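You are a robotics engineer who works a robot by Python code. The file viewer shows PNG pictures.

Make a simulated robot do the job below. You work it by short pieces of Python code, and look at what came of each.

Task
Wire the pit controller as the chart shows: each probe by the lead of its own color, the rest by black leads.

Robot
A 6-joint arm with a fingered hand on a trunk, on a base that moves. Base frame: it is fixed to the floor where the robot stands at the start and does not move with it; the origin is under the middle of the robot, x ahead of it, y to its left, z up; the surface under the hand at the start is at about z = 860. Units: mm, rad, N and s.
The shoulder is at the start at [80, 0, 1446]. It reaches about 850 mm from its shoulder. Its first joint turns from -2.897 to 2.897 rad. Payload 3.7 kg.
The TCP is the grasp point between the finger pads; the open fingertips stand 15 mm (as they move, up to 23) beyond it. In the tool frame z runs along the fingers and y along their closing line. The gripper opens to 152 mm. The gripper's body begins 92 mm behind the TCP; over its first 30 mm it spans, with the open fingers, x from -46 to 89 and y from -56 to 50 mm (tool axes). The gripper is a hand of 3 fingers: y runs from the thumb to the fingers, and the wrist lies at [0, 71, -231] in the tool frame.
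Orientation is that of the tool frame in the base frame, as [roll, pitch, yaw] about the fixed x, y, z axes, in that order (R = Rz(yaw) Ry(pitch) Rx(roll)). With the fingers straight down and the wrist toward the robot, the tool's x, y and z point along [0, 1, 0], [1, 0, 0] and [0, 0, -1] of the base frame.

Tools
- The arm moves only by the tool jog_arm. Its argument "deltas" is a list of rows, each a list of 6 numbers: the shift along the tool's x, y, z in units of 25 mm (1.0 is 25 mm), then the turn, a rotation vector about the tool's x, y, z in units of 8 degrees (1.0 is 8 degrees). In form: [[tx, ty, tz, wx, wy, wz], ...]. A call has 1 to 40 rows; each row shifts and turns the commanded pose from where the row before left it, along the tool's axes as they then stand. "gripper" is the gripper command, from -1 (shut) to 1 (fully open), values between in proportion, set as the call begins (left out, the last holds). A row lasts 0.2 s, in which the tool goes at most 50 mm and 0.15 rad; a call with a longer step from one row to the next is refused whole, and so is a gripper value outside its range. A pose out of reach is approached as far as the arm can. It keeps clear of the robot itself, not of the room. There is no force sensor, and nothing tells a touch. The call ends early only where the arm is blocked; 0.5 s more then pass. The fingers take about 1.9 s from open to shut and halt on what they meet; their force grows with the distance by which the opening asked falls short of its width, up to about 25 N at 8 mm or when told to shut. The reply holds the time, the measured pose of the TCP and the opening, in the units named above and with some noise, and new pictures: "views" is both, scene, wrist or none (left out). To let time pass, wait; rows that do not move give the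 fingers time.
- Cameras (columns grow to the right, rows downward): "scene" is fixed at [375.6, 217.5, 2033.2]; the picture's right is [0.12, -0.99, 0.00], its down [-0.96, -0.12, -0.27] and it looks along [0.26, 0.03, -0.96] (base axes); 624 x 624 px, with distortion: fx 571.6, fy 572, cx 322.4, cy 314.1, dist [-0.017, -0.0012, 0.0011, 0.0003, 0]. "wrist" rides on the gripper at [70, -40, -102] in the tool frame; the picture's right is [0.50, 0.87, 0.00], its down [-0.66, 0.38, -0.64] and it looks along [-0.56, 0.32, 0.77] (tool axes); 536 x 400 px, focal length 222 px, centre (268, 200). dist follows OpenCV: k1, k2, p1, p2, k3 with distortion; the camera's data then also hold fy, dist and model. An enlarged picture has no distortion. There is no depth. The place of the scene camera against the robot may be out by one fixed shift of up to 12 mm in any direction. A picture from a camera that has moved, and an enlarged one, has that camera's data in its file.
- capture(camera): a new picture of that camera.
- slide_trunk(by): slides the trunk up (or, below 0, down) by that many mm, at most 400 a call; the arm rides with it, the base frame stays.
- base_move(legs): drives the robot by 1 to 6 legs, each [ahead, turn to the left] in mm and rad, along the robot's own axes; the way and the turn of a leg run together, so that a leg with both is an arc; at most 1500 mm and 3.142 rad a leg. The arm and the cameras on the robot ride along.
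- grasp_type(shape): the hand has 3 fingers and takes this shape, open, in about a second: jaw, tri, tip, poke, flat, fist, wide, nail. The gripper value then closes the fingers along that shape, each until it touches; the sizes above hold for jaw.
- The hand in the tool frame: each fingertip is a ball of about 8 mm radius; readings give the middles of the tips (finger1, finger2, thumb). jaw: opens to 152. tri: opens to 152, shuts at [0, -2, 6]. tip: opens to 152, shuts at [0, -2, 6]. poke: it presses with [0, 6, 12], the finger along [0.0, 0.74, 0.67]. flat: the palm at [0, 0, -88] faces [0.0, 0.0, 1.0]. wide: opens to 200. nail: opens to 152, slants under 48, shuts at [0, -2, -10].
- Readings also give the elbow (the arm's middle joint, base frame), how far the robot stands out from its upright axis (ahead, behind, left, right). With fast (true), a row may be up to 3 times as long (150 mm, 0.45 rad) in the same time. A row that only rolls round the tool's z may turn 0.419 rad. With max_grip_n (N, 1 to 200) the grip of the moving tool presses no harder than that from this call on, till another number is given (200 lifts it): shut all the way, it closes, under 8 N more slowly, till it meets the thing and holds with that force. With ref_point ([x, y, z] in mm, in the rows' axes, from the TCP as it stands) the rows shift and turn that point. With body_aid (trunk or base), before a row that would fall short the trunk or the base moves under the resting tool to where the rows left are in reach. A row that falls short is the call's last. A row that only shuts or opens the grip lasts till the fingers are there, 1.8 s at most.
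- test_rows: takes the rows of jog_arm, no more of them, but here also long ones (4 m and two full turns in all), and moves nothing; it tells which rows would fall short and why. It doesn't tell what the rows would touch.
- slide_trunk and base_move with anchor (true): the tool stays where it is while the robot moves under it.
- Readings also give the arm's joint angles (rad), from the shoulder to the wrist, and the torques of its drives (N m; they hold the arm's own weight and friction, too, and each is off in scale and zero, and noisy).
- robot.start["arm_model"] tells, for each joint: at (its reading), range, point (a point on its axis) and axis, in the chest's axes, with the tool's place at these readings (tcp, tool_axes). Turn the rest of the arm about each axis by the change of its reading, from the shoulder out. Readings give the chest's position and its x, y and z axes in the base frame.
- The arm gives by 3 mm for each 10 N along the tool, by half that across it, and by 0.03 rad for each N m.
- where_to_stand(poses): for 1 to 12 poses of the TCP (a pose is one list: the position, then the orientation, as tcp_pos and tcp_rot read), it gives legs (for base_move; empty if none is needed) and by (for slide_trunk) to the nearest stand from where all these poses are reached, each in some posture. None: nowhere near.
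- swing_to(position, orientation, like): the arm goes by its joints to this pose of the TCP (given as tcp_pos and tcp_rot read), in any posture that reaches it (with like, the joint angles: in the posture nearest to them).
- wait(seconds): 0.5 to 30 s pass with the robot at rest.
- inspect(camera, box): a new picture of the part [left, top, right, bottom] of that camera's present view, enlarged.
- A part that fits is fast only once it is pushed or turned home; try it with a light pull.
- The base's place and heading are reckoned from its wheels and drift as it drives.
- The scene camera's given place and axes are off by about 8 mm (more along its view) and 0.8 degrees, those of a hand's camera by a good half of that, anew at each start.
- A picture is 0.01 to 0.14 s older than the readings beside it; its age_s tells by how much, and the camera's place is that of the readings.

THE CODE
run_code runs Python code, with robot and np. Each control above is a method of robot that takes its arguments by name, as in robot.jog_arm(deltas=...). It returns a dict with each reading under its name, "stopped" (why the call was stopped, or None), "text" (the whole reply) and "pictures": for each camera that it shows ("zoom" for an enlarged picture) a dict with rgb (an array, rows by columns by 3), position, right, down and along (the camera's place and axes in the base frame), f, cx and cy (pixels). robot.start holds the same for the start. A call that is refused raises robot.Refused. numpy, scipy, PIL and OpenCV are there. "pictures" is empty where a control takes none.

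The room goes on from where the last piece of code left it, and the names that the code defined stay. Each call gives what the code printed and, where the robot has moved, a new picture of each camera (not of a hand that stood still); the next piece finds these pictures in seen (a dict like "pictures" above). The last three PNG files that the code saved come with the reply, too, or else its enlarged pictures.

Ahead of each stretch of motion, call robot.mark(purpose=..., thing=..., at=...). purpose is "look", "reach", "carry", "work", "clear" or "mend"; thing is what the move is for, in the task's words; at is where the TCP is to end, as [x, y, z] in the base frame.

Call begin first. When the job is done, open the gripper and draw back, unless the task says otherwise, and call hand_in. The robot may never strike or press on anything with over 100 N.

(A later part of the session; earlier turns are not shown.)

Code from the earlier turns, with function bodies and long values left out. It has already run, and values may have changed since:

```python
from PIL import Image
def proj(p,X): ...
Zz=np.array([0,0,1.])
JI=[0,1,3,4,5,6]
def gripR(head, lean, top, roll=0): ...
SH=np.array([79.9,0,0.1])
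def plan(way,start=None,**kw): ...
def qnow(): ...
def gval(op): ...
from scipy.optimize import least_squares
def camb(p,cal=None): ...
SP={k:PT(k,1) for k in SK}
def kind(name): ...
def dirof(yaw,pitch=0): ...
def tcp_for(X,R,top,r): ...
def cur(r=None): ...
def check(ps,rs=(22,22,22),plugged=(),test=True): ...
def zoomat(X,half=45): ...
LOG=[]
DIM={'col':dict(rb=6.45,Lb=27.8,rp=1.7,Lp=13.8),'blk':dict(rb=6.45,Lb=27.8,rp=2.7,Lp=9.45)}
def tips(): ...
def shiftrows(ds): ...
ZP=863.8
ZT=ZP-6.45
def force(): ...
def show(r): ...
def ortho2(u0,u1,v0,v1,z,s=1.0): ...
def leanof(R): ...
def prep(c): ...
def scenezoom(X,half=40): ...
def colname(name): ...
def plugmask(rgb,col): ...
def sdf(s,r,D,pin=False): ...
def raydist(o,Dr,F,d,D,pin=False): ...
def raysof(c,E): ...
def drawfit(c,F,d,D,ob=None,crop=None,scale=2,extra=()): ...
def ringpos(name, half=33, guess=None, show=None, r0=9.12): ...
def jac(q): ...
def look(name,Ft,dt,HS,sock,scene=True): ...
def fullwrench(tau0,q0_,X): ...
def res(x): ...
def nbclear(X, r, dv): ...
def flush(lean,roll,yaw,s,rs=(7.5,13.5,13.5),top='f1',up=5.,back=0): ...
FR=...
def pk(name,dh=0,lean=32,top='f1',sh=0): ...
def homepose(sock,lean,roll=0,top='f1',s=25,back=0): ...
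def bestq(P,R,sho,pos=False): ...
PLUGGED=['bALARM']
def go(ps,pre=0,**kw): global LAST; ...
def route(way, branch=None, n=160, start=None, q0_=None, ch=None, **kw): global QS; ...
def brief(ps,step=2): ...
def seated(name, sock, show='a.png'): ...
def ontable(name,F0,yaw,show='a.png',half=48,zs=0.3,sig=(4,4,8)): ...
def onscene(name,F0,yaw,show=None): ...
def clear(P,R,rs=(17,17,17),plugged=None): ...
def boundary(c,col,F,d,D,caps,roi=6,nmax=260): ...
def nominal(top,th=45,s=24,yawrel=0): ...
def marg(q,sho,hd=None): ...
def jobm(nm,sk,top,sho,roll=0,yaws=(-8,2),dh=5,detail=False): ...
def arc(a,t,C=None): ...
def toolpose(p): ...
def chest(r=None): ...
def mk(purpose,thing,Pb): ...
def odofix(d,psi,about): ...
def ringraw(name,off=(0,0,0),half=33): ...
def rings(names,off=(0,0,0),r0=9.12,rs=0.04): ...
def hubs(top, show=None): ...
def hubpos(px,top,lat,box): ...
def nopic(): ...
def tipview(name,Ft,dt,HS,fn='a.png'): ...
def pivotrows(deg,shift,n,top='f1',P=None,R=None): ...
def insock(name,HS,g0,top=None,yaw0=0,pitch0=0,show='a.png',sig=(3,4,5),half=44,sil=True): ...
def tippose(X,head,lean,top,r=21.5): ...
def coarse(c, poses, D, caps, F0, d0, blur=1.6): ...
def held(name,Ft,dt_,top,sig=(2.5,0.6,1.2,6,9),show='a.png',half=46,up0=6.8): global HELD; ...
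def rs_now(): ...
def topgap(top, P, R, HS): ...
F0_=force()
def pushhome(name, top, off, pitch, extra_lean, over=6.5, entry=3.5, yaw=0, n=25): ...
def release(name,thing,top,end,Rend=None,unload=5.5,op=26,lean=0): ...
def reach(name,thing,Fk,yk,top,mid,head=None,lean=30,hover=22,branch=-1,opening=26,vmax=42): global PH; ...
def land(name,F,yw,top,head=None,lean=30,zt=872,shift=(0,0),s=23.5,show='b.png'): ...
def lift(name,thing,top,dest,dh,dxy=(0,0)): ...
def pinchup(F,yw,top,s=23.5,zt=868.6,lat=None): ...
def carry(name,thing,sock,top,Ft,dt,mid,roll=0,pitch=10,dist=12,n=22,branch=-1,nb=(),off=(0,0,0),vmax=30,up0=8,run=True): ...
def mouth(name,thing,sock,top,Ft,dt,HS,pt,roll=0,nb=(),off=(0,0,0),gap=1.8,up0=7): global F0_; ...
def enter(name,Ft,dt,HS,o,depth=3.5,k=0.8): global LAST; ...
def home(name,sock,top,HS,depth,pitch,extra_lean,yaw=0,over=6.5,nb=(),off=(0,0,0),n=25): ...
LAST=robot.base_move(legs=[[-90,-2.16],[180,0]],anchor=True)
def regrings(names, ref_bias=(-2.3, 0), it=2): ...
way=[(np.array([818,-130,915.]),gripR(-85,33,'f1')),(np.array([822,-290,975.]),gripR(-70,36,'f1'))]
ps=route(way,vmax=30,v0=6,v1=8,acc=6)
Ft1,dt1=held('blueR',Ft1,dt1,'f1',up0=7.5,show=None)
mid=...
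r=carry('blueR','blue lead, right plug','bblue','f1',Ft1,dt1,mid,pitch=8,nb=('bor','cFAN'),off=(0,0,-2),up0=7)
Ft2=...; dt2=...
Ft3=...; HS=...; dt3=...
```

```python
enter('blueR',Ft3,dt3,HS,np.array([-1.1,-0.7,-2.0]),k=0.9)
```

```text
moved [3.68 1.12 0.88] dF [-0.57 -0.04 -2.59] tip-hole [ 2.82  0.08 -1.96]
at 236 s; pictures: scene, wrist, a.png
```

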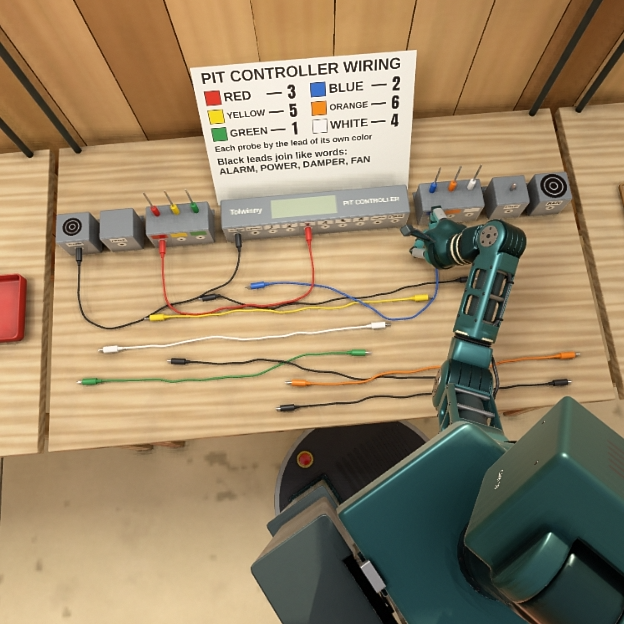

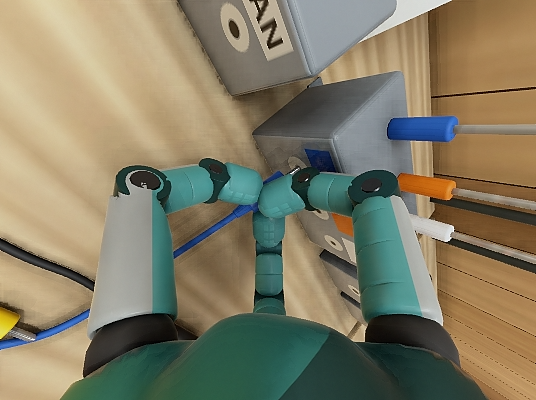

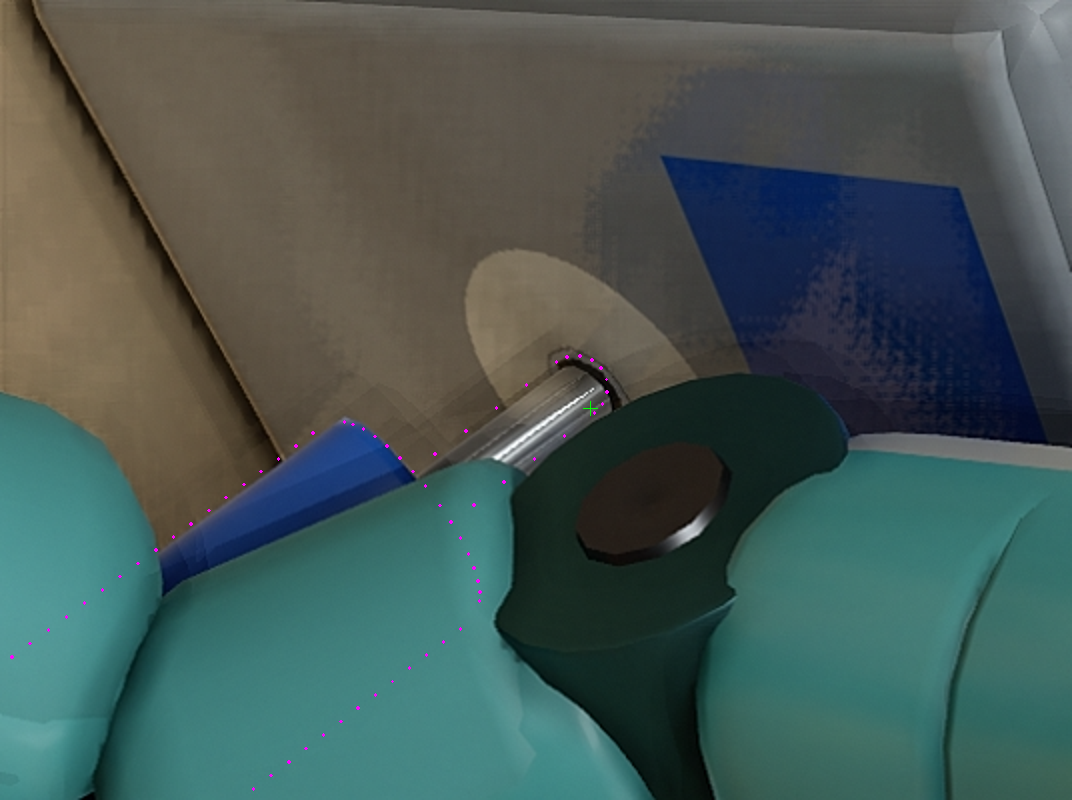

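```python
def home(name,sock,top,HS,depth,pitch,extra_lean,yaw=0,over=6.5,nb=(),off=(0,0,0),n=25,pre=0):
    Lp=DIM[kind(name)]['Lp']; P,R=cur(); ps=[(P,R)]+([(P+[pre,0,0.1*pre],R)] if pre else []); depth+=pre
    arm=Lp-depth+24; rise=arm*np.sin(np.radians(pitch)); side=arm*np.sin(np.radians(yaw))
    k=max(2,int(np.ceil(max(abs(extra_lean)/3.5,rise/2.2))))
    ps+=pivotrows(extra_lean,[1.0,side,rise],k,top,*ps[-1])[1:]; Pe,Re=ps[-1]; rest=Lp-depth-1+over; m=int(np.ceil(rest/3.3)); ps+=[(Pe+[rest*(i+1)/m,0,0],Re) for i in range(m)]
    print('lean',leanof(Re),'top gap at flush',topgap(top,Pe+[rest-over,0,0],Re,HS),'clear at flush',clear(Pe+[rest-over,0,0],Re,rs_now()))
    if check(ps,rs_now()): go(ps,max_grip_n=n)
    print('dF',force()-F0_); H=rings([sock]+list(nb),off); print('hole moved',H-HS); return insock(name,H,0.8,top)
x=home('blueR','bblue','f1',HS,2.5,9,16,yaw=-1,nb=('cFAN','cDAMPER'),pre=2)
```

```text
lean 56.4 top gap at flush 3.5 clear at flush {'table': (29.0, 'thumb3'), 'box': (2.8, 'f13'), 'probe': (43.0, 'f13'), 'chart': (96.2, 'f13'), 'plugs': (199.0, 'cam')}
rows 11 clear {'table': (26.9, 'thumb3'), 'box': (-3.7, 'f13'), 'probe': (35.7, 'f17'), 'chart': (88.4, 'f17'), 'plugs': (194.7, 'cam')} margin [2.17 1.45 1.02 2.09 0.18 2.43] max dq 0.05 nan 0 elbow min z 1026 qend [-0.65  0.34  1.48  0.77 -1.59  0.36]
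every row is in reach
t 239.2 P [ 898.13 -150.32  903.86] open 5.8 r [9.4, 16.6, 10.2] tz [-24.9, -7.7, -12.8] F [-14.5   0.3   1.9] stopped None
  err [-1.54 -0.79  5.35] mrad [-0.71 -6.38 -5.52] q [-0.65  0.33  1.5   0.77 -1.61  0.37]
dF [-13.38   0.57   1.25]
rings [('cFAN', 120)] off [-0.59 -0.63  0.68  0.08] sd [0.73 0.2  0.46 7.96] radii [9.12]
hole moved [2.05 0.18 0.82]
blueR gap -0.4 yaw 1.1 pitch -2.2 sd [0.37 1.01 1.43] 21 [26] tips [[-33.8, 1.6, 14.1], [-18.0, -12.5, 6.0], [-21.5, 10.6, 11.5]]
at 239 s; pictures: scene, wrist, a.png
```

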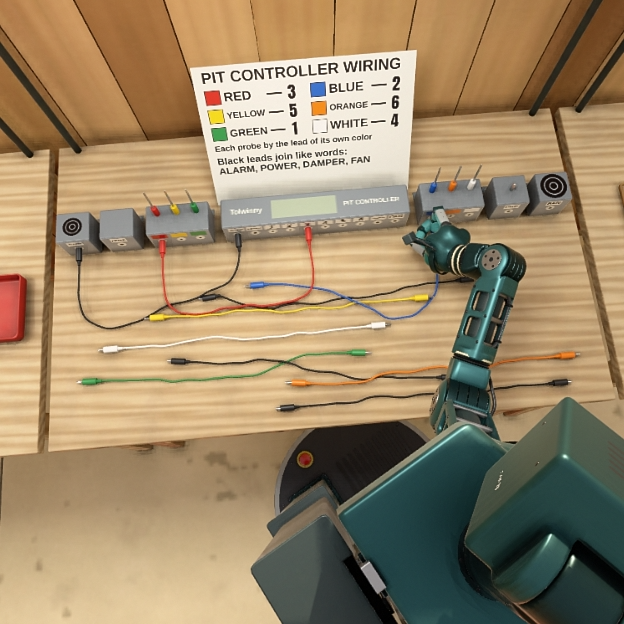

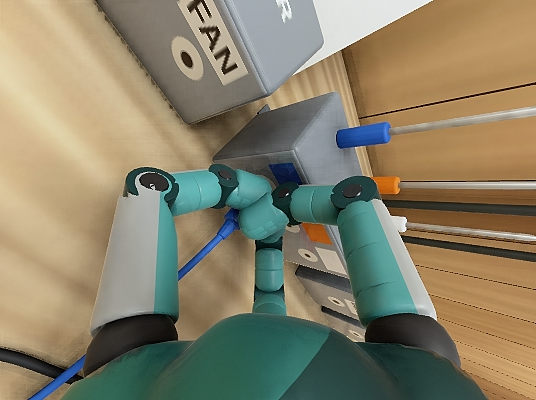

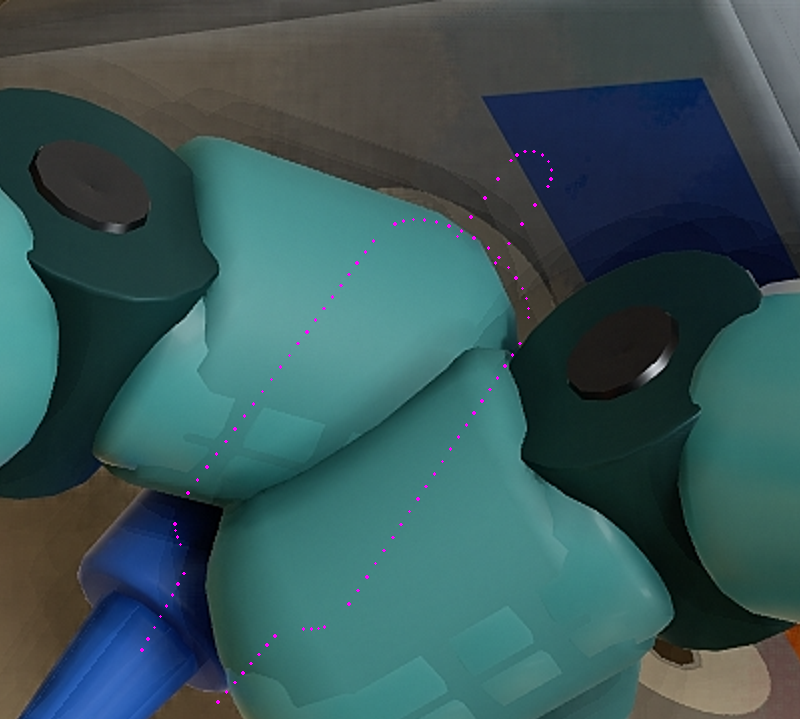

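```python
H=HS+[1.0,0.2,0.5]; P,R=cur(); cz=camb(zoomat(H-[22,0,0],52)); cs=scenezoom(SP['bblue']-[18,0,0],30)
Image.fromarray(cz['rgb']).resize((1072,800),Image.BICUBIC).save('a.png'); Image.fromarray(cs['rgb']).save('b.png')
print(tips()-H,LAST['fingertips']); print(fullwrench(LOG[-2]['tau'],LOG[-2]['q'],H))
```

```text
[[-31.75   0.69  15.83]
 [-16.02 -13.09   7.18]
 [-19.8    9.91  12.81]] [[-7.8, -5.2, -24.9], [-14.7, 7.8, -7.7], [0.3, -10.2, -12.8]]
dtau [-0.96  4.85  1.07  0.18  1.92 -0.29]
  contact dz 0 f [-12.27   0.93   1.43] res [0.8]
  contact dz 20 f [-13.16   0.83   1.15] res [0.39]
  contact dz 40 f [-13.77   0.73   0.59] res [0.33]
[-13.27   0.4    0.44   0.12  -0.49   0.07]
at 239 s; pictures: a.png, b.png
```

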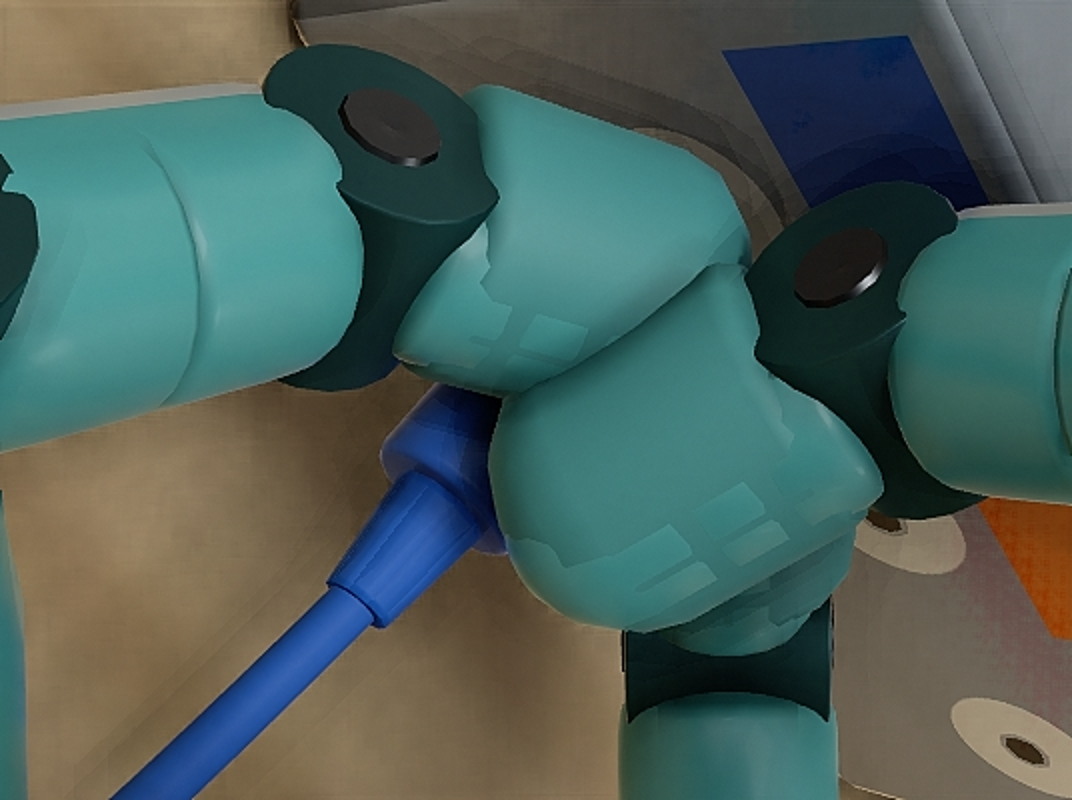

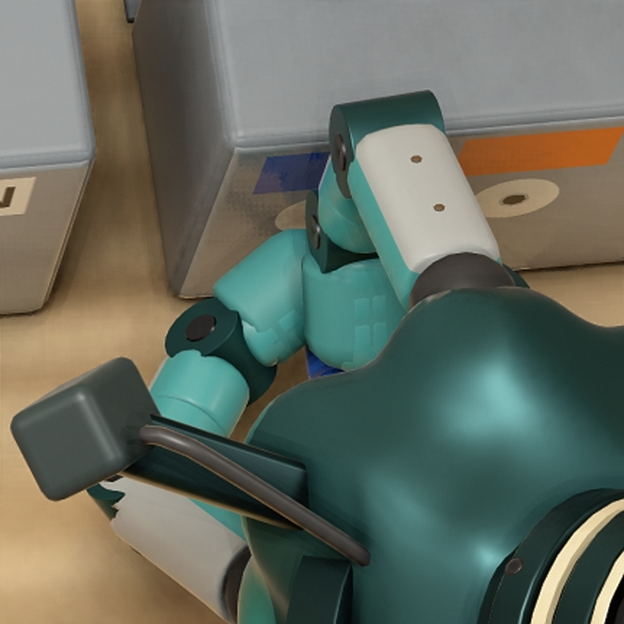

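```python
body=np.array([(383,462),(386,441),(405,413),(435,386),(389,474),(478,549),(497,555),(388,492),(332,576),(474,537),(388,622)])/2
endc=np.array([356,603])/2
def res(x):
    d=dirof(x[1],x[2]); F=H+[0,x[3],x[4]]-x[0]*d
    return np.r_[raydist(cz['position'],raysof(cz,body),F,d,DIM['col'])[0]/0.15,(proj(cz,F-37.6*d)-endc)/2,x[3:5]/0.7]
for g0 in (2,8):
    s=least_squares(res,[g0,0,3,0,0],loss='soft_l1'); x=s.x; print(x,np.sqrt(np.diag(np.linalg.inv(s.jac.T@s.jac))),s.fun)
d=dirof(x[1],x[2]); F=H+[0,x[3],x[4]]-x[0]*d; print([np.round([(t-F)@d,(t-F)@np.cross(Zz,d),(t-F)@np.cross(d,np.cross(Zz,d))],1).tolist() for t in tips()])
drawfit(cz,F,d,DIM['col'],crop=(800,720),extra=[H]).save('a.png')
```

```text
[ 4.44  4.56 10.65  0.15  0.01] [0.27 2.9  3.67 0.47 0.61] [-0.75  0.1   2.25 -0.34  0.36  1.02  0.48  0.08 -0.48 -3.3  -0.04  0.08 -0.06  0.21  0.02]
[ 4.44  4.41 10.47  0.13  0.01] [0.28 2.86 3.63 0.47 0.61] [-0.75  0.06  2.22 -0.36  0.33  0.97  0.48  0.06 -0.53 -3.36 -0.04  0.08 -0.08  0.19  0.01]
[[-23.8, 3.0, 21.0], [-11.0, -11.7, 10.0], [-11.9, 11.1, 15.8]]
at 239 s; pictures: a.png
```

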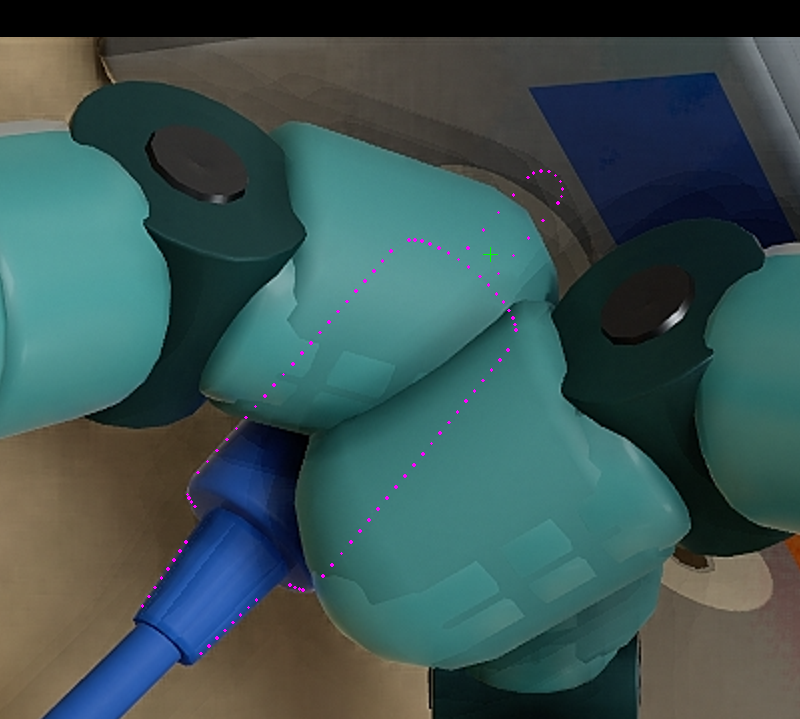

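```python
P,R=cur(); mk('mend','blue lead, right plug',P+[-16,0,0])
LAST=robot.jog_arm(deltas=shiftrows([[-4,0,1.5],[-6,0,1],[-9,0,0],[-4,0,0]]),gripper=gval(26),max_grip_n=200); show(LAST)
H=rings(['bblue','cFAN','cDAMPER']); print(tips()-H); x=insock('blueR',H,4.4,'f1',0,6,sig=(3,5,7),half=48)
```

```text
t 240.6 P [ 882.69 -150.53  906.16] open 24.8 r [20.8, 23.1, 20.7] tz [-10.1, -10.0, -10.4] F [ 1.3 -0.2 -1. ] stopped None
rings [('bblue', 66), ('cFAN', 120)] off [-1.31  0.02 -0.14  1.5 ] sd [0.33 0.17 0.3  4.14] radii [9.1  9.12]
[[-26.22   2.17  32.07]
 [-42.92 -18.96   4.7 ]
 [-45.01  18.22   5.73]]
blueR gap 5.9 yaw 1.0 pitch 3.9 sd [0.25 0.59 0.81] 72 [76] tips [[-18.1, 2.0, 33.4], [-37.0, -18.7, 7.3], [-38.3, 18.4, 8.5]]
at 241 s; pictures: scene, wrist, a.png
```

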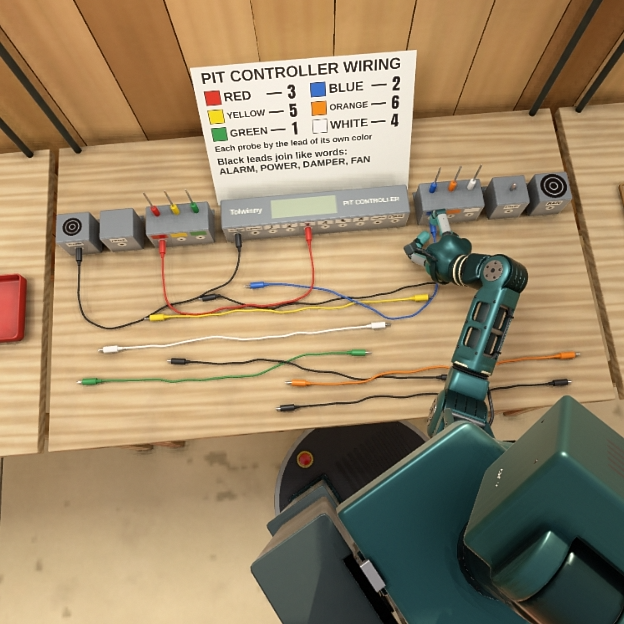

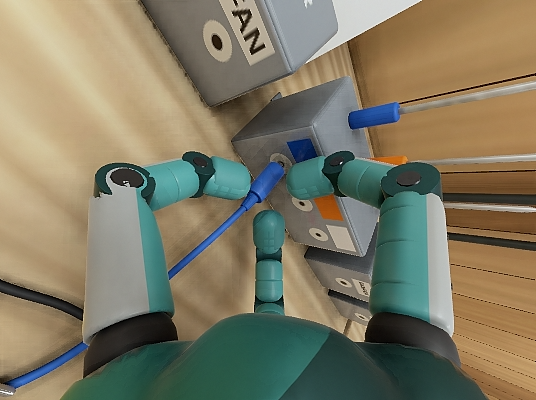

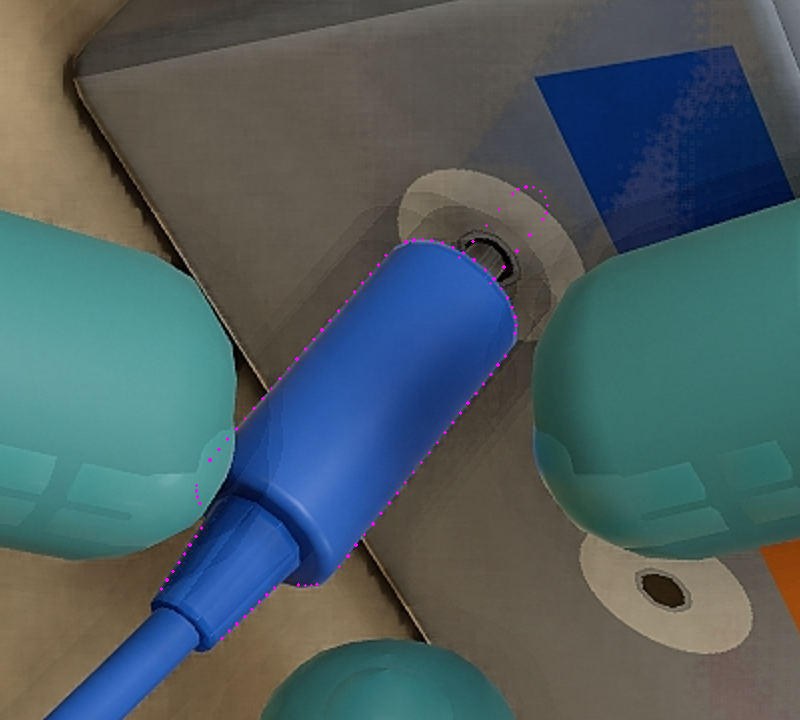

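```python
d=dirof(x[1],x[2]); F=H+[0,x[3],x[4]]-x[0]*d; P,R=cur()
ps=pivotrows(6,[0,0,0],1,'f1'); R1=ps[-1][1]
P1=tcp_for(F-26*d+[0,0,3.0],R1,'f1',14.5); print(P1-P)
ps=plan([(P1,R1)],vmax=8,wmax=0.05,v0=3,v1=2,acc=3); check(ps,(19,19,19)); go(ps,gripper=gval(21))
H=rings(['bblue','cFAN','cDAMPER']); x=insock('blueR',H,5.9,'f1',1,4,sig=(2,3,3),half=48)
```

```text
[ 9.4  -0.69 -6.18]
rows 4 clear {'table': (20.6, 'thumb3'), 'box': (3.5, 'f13'), 'probe': (42.8, 'f13'), 'chart': (96.0, 'f13'), 'plugs': (199.6, 'cam')} margin [2.23 1.41 0.99 2.03 0.37 2.63] max dq 0.04 nan 0 elbow min z 1021 qend [-0.62  0.26  1.51  0.83 -1.51  0.24]
every row is in reach
t 241.7 P [ 890.59 -152.2   899.13] open 20.1 r [18.6, 18.5, 18.6] tz [-9.8, -10.2, -10.2] F [ 0.6  0.3 -0.4] stopped None
  err [-1.49 -0.98 -0.85] mrad [1.76 2.53 1.36] q [-0.61  0.26  1.51  0.83 -1.52  0.24]
rings [('cFAN', 120)] off [-1.65 -0.15  0.47  0.23] sd [0.78 0.2  0.41 7.96] radii [9.12]
blueR gap 6.2 yaw 1.7 pitch 2.5 sd [0.25 0.48 0.6 ] 67 [68] tips [[-13.8, 1.1, 23.2], [-27.4, -16.2, -0.6], [-28.9, 15.8, -1.0]]
at 242 s; pictures: scene, wrist, a.png
```

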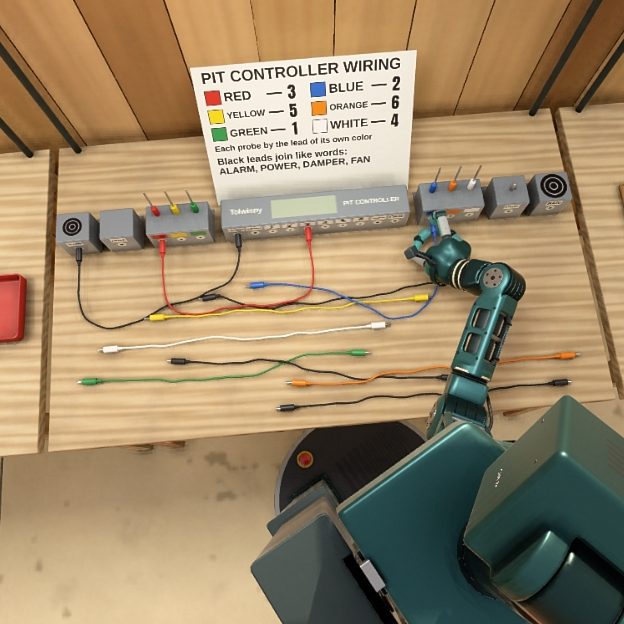

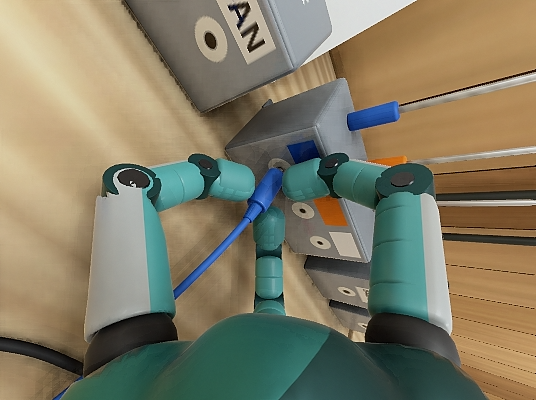

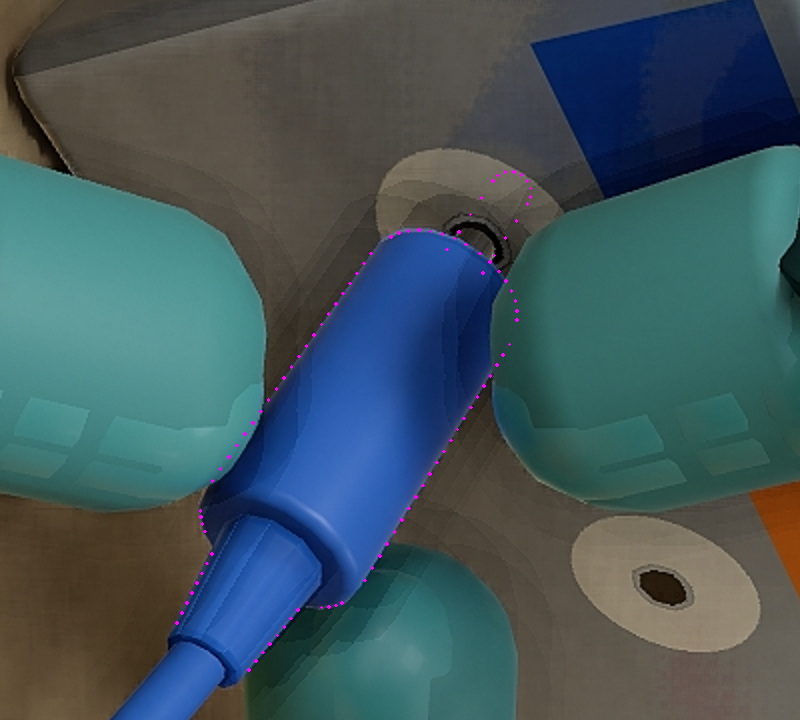

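```python
F0_=force(); mk('work','blue lead, right plug into the blue probe socket',cur()[0]+[7,0,1])
LAST=robot.jog_arm(deltas=[[0.]*6]+shiftrows([[2.5,0.2,0.8],[3.3,0.2,0.6],[3.5,0,0],[3.5,0,0]]),gripper=-1,max_grip_n=16); show(LAST); print('dF',force()-F0_)
print(fullwrench(LOG[-1]['tau'],LOG[-1]['q'],H))
H=rings(['bblue','cFAN','cDAMPER']); x=insock('blueR',H,0.8,'f1',0,0,half=44)
```

```text
t 243.4 P [ 899.14 -151.65  901.51] open 10.0 r [6.3, 14.2, 14.5] tz [-14.7, -9.5, -9.7] F [-10.7  -1.1   1.6] stopped None
dF [-11.29  -1.33   1.94]
dtau [-1.8   3.39  0.41  0.21  0.9  -0.16]
  contact dz 0 f [-10.06  -1.04   2.14] res [1.06]
  contact dz 20 f [-10.68  -1.18   1.82] res [0.76]
  contact dz 40 f [-11.03  -1.29   1.29] res [0.48]
[-11.18  -1.23   0.6    0.16  -0.69  -0.07]
rings [('cFAN', 120)] off [-1.36 -0.27 -0.26  0.19] sd [0.76 0.2  0.42 7.96] radii [9.12]
blueR gap 1.6 yaw 0.7 pitch 4.6 sd [0.31 0.69 0.93] 36 [46] tips [[-19.7, 1.5, 18.2], [-21.4, -11.9, 4.9], [-23.6, 13.0, 3.9]]
at 243 s; pictures: scene, wrist, a.png
```

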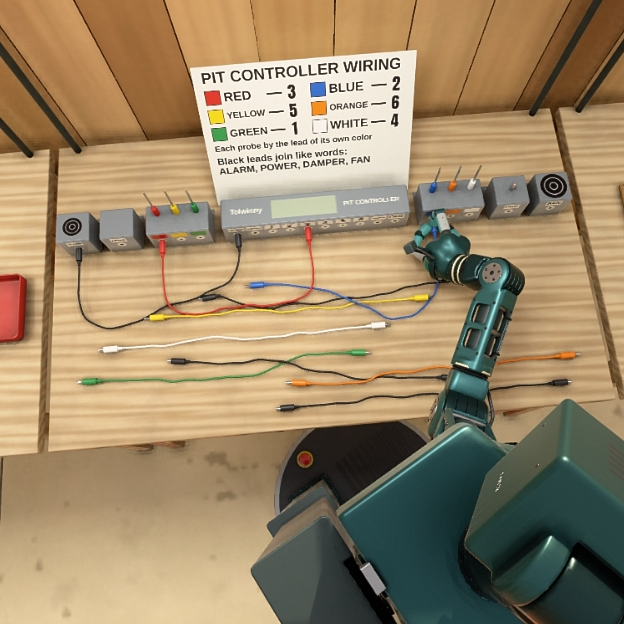

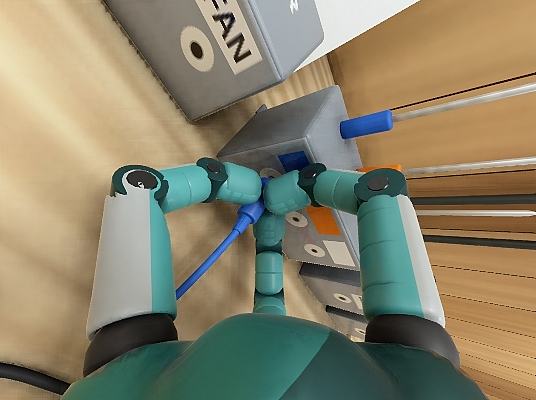

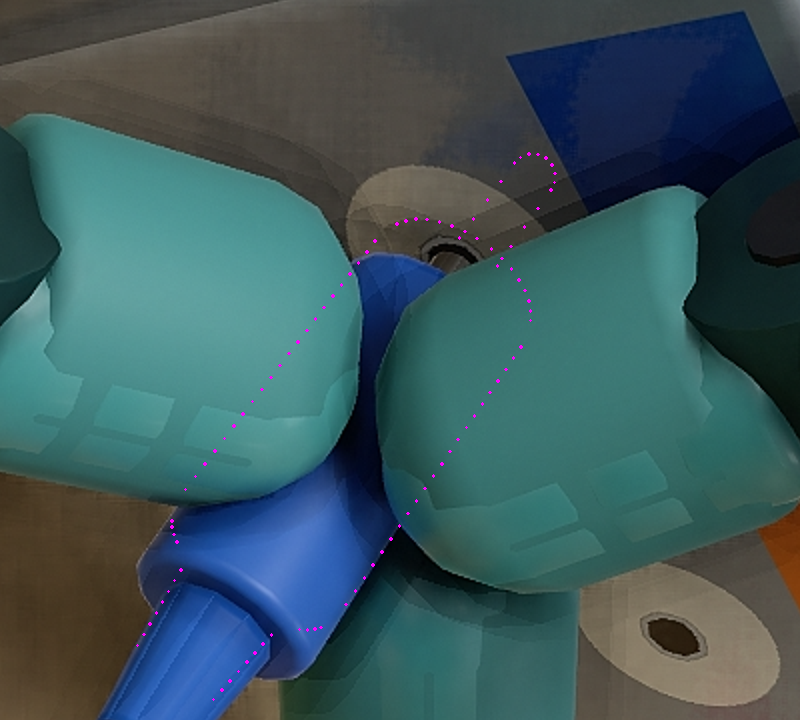

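```python
x=insock('blueR',H,5.5,'f1',0,3,half=44,show=None)
P,R=cur(); mk('mend','blue lead, right plug',P+[-16,0,-2])
d=dirof(x[1],x[2]); F=H+[0,x[3],x[4]]-x[0]*d
P1=tcp_for(F-37*d+[0,0,2.0],R,'f1',12); sh=P1-P+[-4.5,0,0]; print(sh)
LAST=robot.jog_arm(deltas=shiftrows([[-4,0,0],[(sh[0]+4)*0.3,0,0],[(sh[0]+4)*0.45,sh[1]*0.5,sh[2]*0.5],[(sh[0]+4)*0.25,sh[1]*0.5,sh[2]*0.5]]),gripper=gval(20),max_grip_n=200); show(LAST)
H=rings(['bblue','cFAN','cDAMPER']); x=insock('blueR',H,x[0],'f1',1,3,sig=(2,3,3),half=48)
```

```text
blueR gap 5.9 yaw 1.5 pitch 3.9 sd [0.26 0.63 0.84] 44 [47] tips [[-15.7, 1.4, 17.9], [-17.3, -12.0, 4.6], [-19.2, 13.0, 3.5]]
[-23.19  -1.09  -4.21]
t 244.7 P [ 879.62 -151.99  897.61] open 19.7 r [15.6, 19.9, 18.6] tz [-11.8, -9.4, -10.9] F [-1.1 -0.5  0.7] stopped None
rings [('bblue', 70), ('cFAN', 120)] off [-1.89 -0.38  0.37  0.71] sd [0.36 0.17 0.26 4.54] radii [9.1  9.12]
blueR gap 5.6 yaw 1.7 pitch 3.3 sd [0.32 0.44 0.52] 68 [70] tips [[-28.2, 0.3, 20.9], [-38.3, -16.9, -1.7], [-41.1, 16.2, -1.6]]
at 245 s; pictures: scene, wrist, a.png
```

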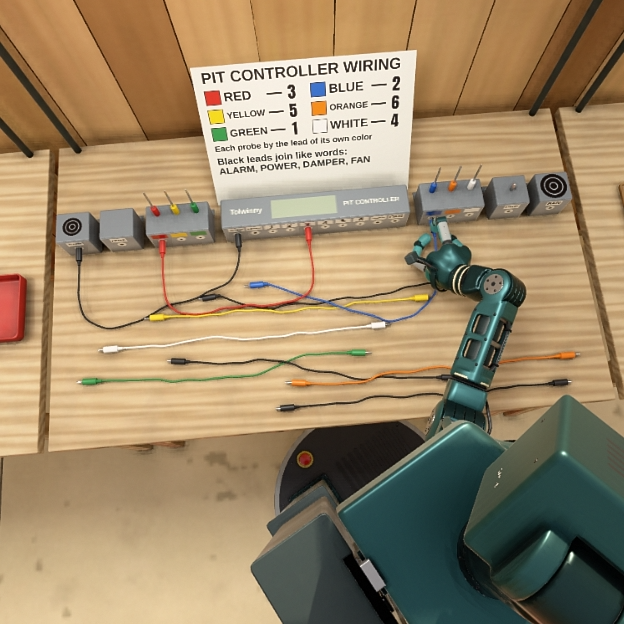

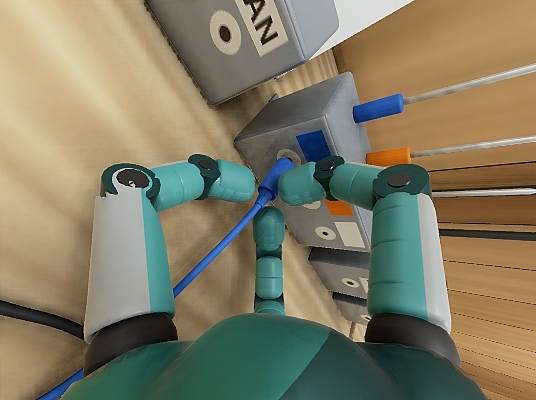

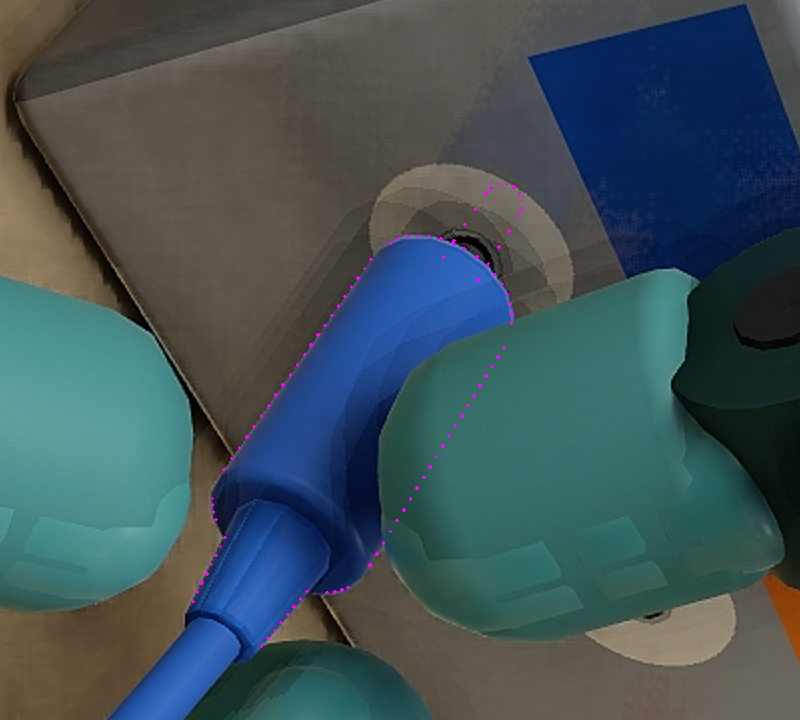

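```python
F0_=force(); tA,qA=np.array(LAST['joint torques'])[JI],qnow(); mk('work','blue lead, right plug into the blue probe socket',cur()[0]+[9,0,2])
LAST=robot.jog_arm(deltas=[[0.]*6]+shiftrows([[2,0.3,1.0],[3,0.3,0.8],[3.5,0,0],[3.5,0,0],[3,0,0]]),gripper=-1,max_grip_n=20); show(LAST); print('dF',force()-F0_)
print(fullwrench(tA,qA,H))
H=rings(['bblue','cFAN','cDAMPER']); x=insock('blueR',H,2,'f1',0,0,half=44)
```

```text
t 246.6 P [ 885.17 -151.54  899.94] open 7.1 r [12.1, 12.6, 12.4] tz [-10.5, -10.1, -9.5] F [-18.9  -0.1   1.9] stopped None
dF [-17.76   0.39   1.19]
dtau [-1.43  6.67  1.44  0.5   2.28 -0.47]
  contact dz 0 f [-16.83   0.39   1.06] res [0.56]
  contact dz 20 f [-17.3    0.29   0.22] res [0.42]
  contact dz 40 f [-17.31   0.22  -0.89] res [0.87]
[-17.91   0.92   0.65  -0.04  -0.35  -0.23]
rings [('bblue', 59), ('cFAN', 120)] off [-1.41 -0.67  1.64  0.55] sd [0.35 0.17 0.26 4.44] radii [9.08 9.12]
blueR gap 0.1 yaw -2.3 pitch -2.0 sd [0.38 1.05 1.28] 48 [49] tips [[-30.6, -0.7, 15.8], [-37.1, -12.1, -0.9], [-38.7, 9.8, -0.7]]
at 247 s; pictures: scene, wrist, a.png
```

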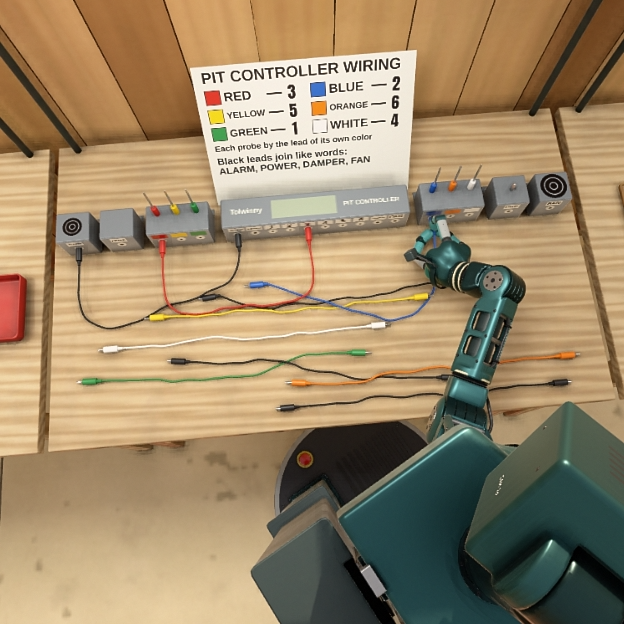

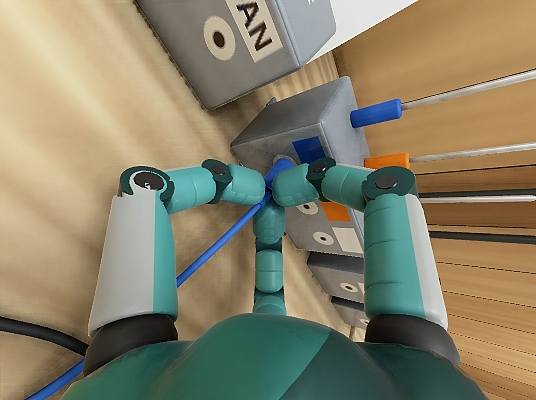

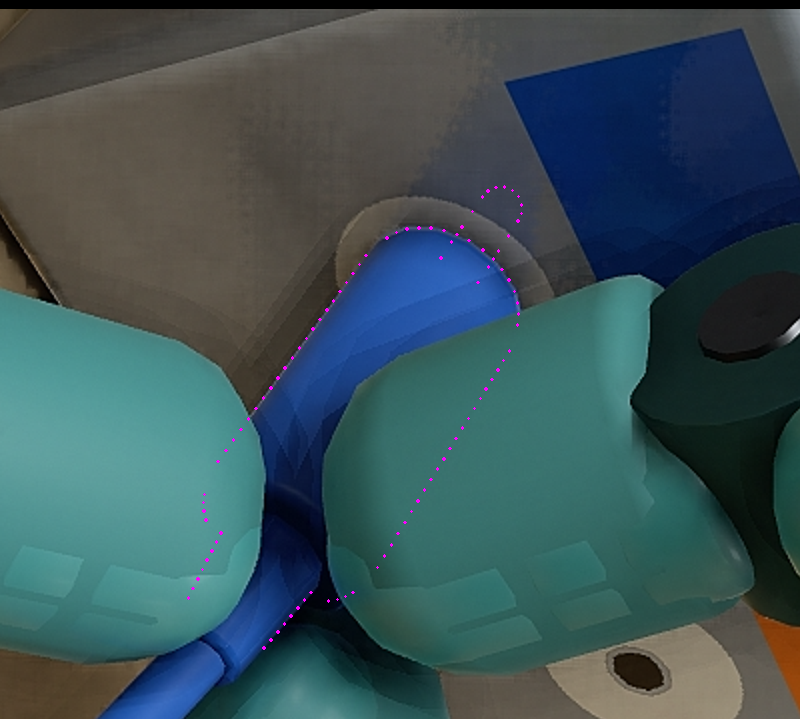

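```python
P,R=cur(); print(P,leanof(R),rs_now(),force())
release('blueR','blue lead plug in the blue probe socket','f1',[-50,-4,35],gripR(-3,54,'f1'),unload=8)
PLUGGED.append('bblue'); seated('blueR','bblue')
im=ortho2(480,960,-480,680,ZT+3,1.3); im.save('b.png') if hasattr(im,'save') else Image.fromarray(im).save('b.png')
```

```text
[ 885.17 -151.54  899.94] 62.2 (12.133459118601273, 12.576279441628825, 12.4) [-18.87  -0.07   1.9 ]
rows 7 clear {'table': (19.9, 'thumb3'), 'box': (9.5, 'f13'), 'probe': (48.6, 'f13'), 'chart': (101.7, 'f13'), 'plugs': (202.7, 'cam')} margin [2.25 1.31 0.7  2.03 0.27 2.4 ] max dq 0.15 nan 0 elbow min z 1011 qend [-0.61  0.17  1.86  0.76 -1.73  0.6 ]
every row is in reach
t 248.5 P [ 845.05 -156.3   933.37] open 25.5 r [21.5, 21.4, 21.2] tz [-9.7, -9.6, -8.9] F [ 0.7 -0.2 -0.1] stopped None
  err [ 9.88 -0.77 -1.57] mrad [-3.77 -7.68 -1.15] q [-0.61  0.18  1.85  0.76 -1.71  0.59]
at 248 s; pictures: scene, wrist, a.png, b.png
```

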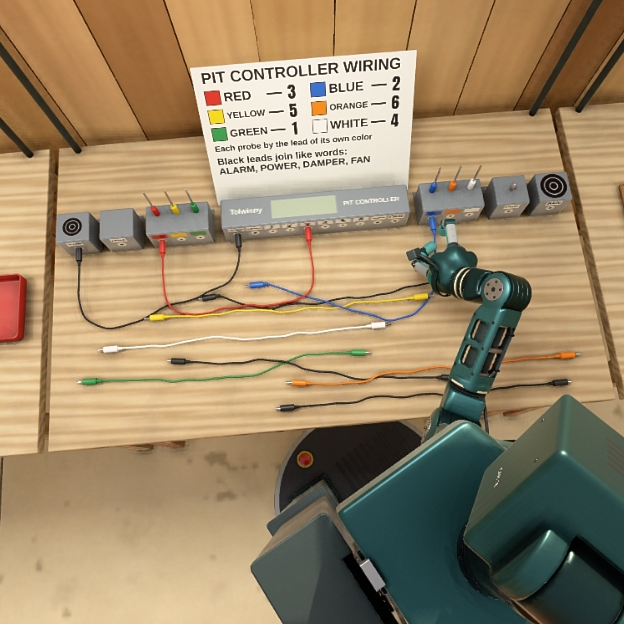

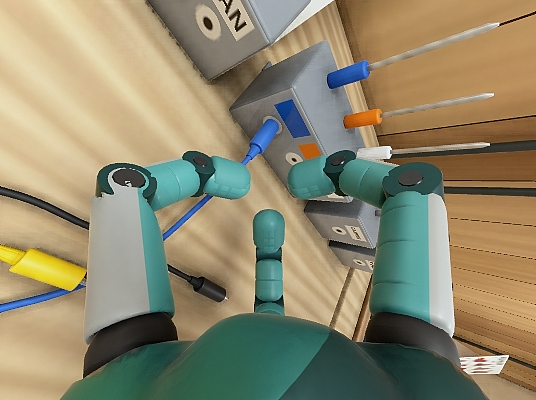

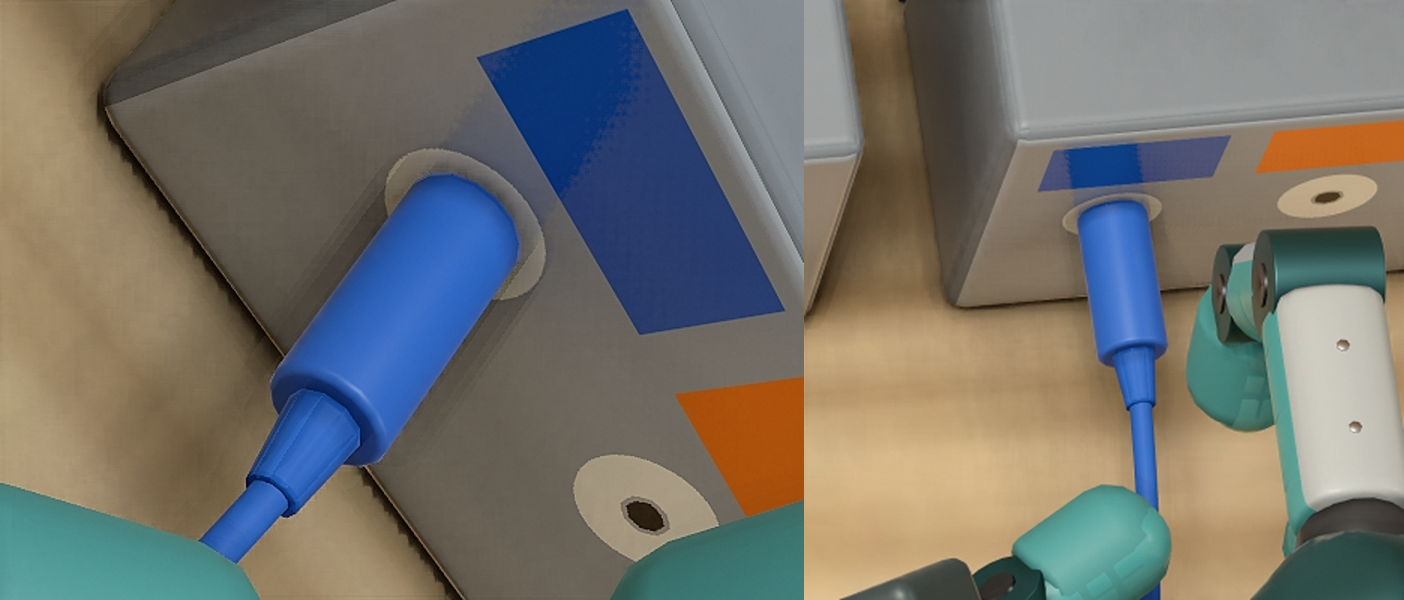

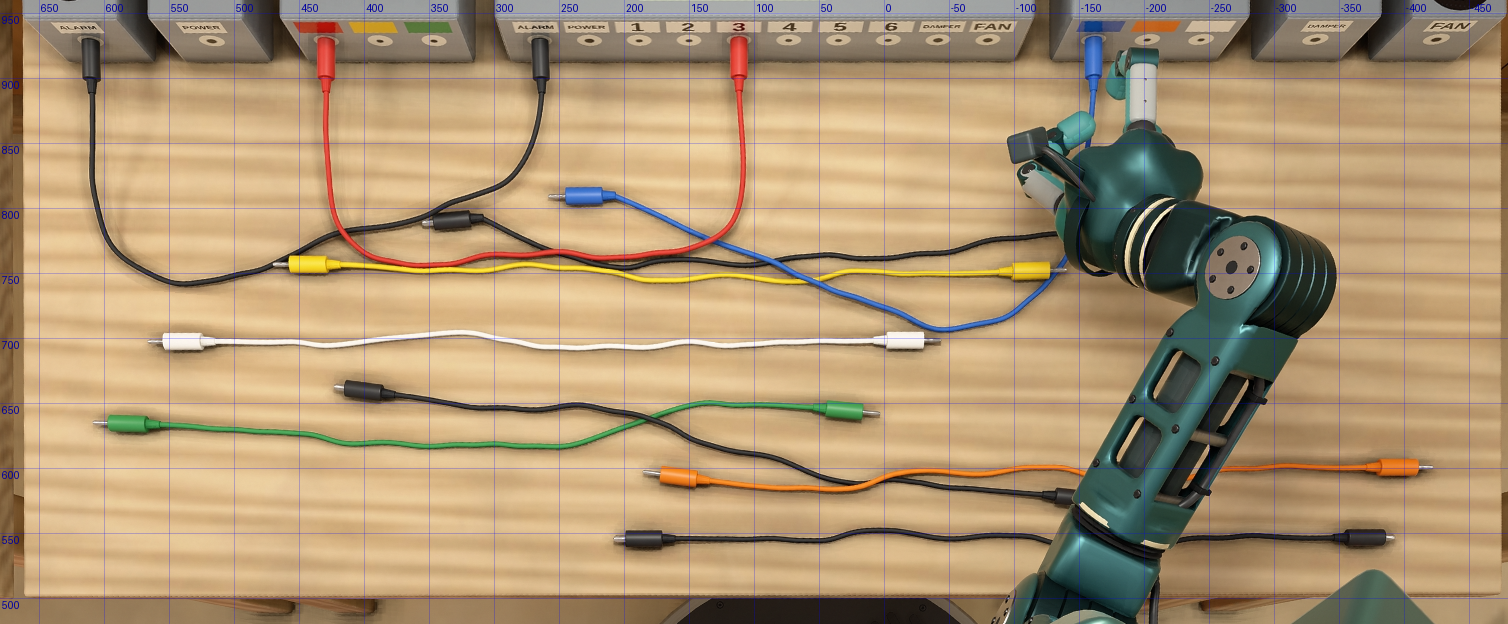

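```python
FR.update({'blueL':(806,245,90),'k2L':(785,30,90),'whL':(697,260,90),'k4L':(543,120,90),'orL':(594,171,85)})
C0,Rc=chest(); print(C0,C0+Rc@SH)
jobs=[('k2R','bFAN','f1',0),('yelR','c5','f1',0),('k2L','cFAN','thumb',0),('blueL','c2','thumb',-25),('orR','bor','f1',25),('whR','bwh','f1',25),('orL','c6','thumb',25),('whL','c4','thumb',25),('whL','c4','thumb',-25),('k4R','bDAMPER','f1',0),('k4L','cDAMPER','thumb',25),('k4L','cDAMPER','thumb',-25)]
print(' '*14+' '.join(f'{j[0]+">"+j[1]:>12}' for j in jobs))
for a in (0,40,80,110,140):
  for z in (1342,1385):
    c,R2,sho=arc(a,0); sho[2]=z
    print(a,np.round(sho).astype(int),' '.join('%5.2f/%5.2f '%jobm(j[0],j[1],j[2],sho,j[3]) for j in jobs))
print(LAST['text'])
```

```text
[ 322.38   11.7  1342.2 ] [ 361.39  -58.03 1342.29]
                  k2R>bFAN      yelR>c5     k2L>cFAN     blueL>c2      orR>bor      whR>bwh       orL>c6       whL>c4       whL>c4  k4R>bDAMPER  k4L>cDAMPER  k4L>cDAMPER
0 [ 361  -58 1342]  0.64/-1.00   0.56/ 0.48   0.26/ 0.04   0.61/ 0.06   0.40/ 0.17   0.27/ 0.16   0.48/-1.00   0.59/ 0.17   0.59/ 0.20   0.33/ 0.22   0.40/-1.00   0.40/ 0.02 
0 [ 361  -58 1385]  0.79/-1.00   0.54/ 0.61   0.32/-0.06   0.46/-0.06   0.55/ 0.27   0.23/ 0.17   0.64/-1.00   0.83/ 0.07   0.83/ 0.15   0.48/ 0.27   0.45/-1.00   0.45/ 0.09 
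40 [ 381  -93 1342]  0.59/ 0.23   0.45/ 0.51   0.31/-1.00   0.64/-0.03   0.39/ 0.17   0.16/ 0.13   0.46/ 0.10   0.59/ 0.07   0.59/ 0.09   0.33/ 0.15   0.37/-1.00   0.37/ 0.11 
40 [ 381  -93 1385]  0.77/-1.00   0.42/ 0.65   0.37/-1.00   0.50/-0.17   0.54/ 0.25   0.10/ 0.21   0.63/-0.04   0.83/-0.02   0.83/ 0.06   0.48/ 0.28   0.53/-1.00   0.53/ 0.22 
80 [ 400 -128 1342]  0.54/ 0.13   0.34/ 0.55   0.38/ 0.06   0.66/-0.12   0.37/ 0.18   0.04/ 0.12   0.46/ 0.15   0.59/-0.04   0.59/-0.01   0.25/ 0.11   0.35/ 0.11   0.35/ 0.23 
80 [ 400 -128 1385]  0.68/ 0.26   0.30/ 0.69   0.44/ 0.06   0.52/-1.00   0.51/ 0.25  -0.02/ 0.20   0.63/ 0.06   0.83/-0.12   0.83/-0.03   0.39/ 0.23   0.52/-0.01   0.52/ 0.23 
110 [ 415 -154 1342]  0.52/ 0.08   0.25/ 0.54   0.44/ 0.16   0.66/-0.18   0.29/ 0.20  -0.04/ 0.13   0.48/ 0.05   0.60/-0.12   0.60/-0.08   0.18/ 0.10   0.35/ 0.16   0.35/ 0.14 
110 [ 415 -154 1385]  0.59/ 0.20   0.20/ 0.68   0.49/ 0.16   0.53/-1.00   0.43/ 0.27  -0.11/ 0.21   0.64/-0.02   0.76/-0.20   0.76/-0.10   0.33/ 0.21   0.52/ 0.07   0.52/ 0.16 
140 [ 430 -180 1342]  0.51/ 0.04   0.17/ 0.53   0.50/ 0.21   0.66/-0.26   0.22/ 0.23  -0.12/ 0.15   0.50/-0.04   0.62/-0.20   0.62/-0.14   0.13/ 0.09   0.37/ 0.06   0.37/ 0.05 
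140 [ 430 -180 1385]  0.50/ 0.16   0.11/ 0.67   0.56/ 0.12   0.52/-1.00   0.37/ 0.30  -0.09/ 0.22   0.56/-0.11   0.69/-0.28   0.69/-0.18   0.28/ 0.21   0.53/-0.02   0.53/ 0.06 
clock: 248.5
tcp_pos: [863.3, 59.2, 934.4]
tcp_rot: [2.526, -0.781, 0.986]
opening: 25.5
shape: nail
fingertips: [[18.5, 10.9, -9.7], [-18.3, 11.0, -9.6], [-0.2, -21.2, -8.9]]
joint angles: [-0.613, 0.182, 0.0, 1.847, 0.757, -1.712, 0.593]
joint torques: [-0.34, 8.56, -0.45, 4.9, 0.77, 0.42, -0.28]
elbow: [469.6, 14.4, 1013.5]
joints allow a turn about the tool's z of: [2.094, -3.665]
trunk travel left (down, up): [-703.0, 137.0]
robot x, y, heading: [318.7, 89.8, -0.812]
stands out: [435.0, 268.0, 399.0, 304.0]
chest position: [316.1, 90.9, 1342.2]
chest axes: [[0.6912, -0.7227, -0.0001], [0.7227, 0.6912, -0.0003], [0.0003, 0.0001, 1.0]]
at 248 s; pictures: none, as the robot has not moved
```

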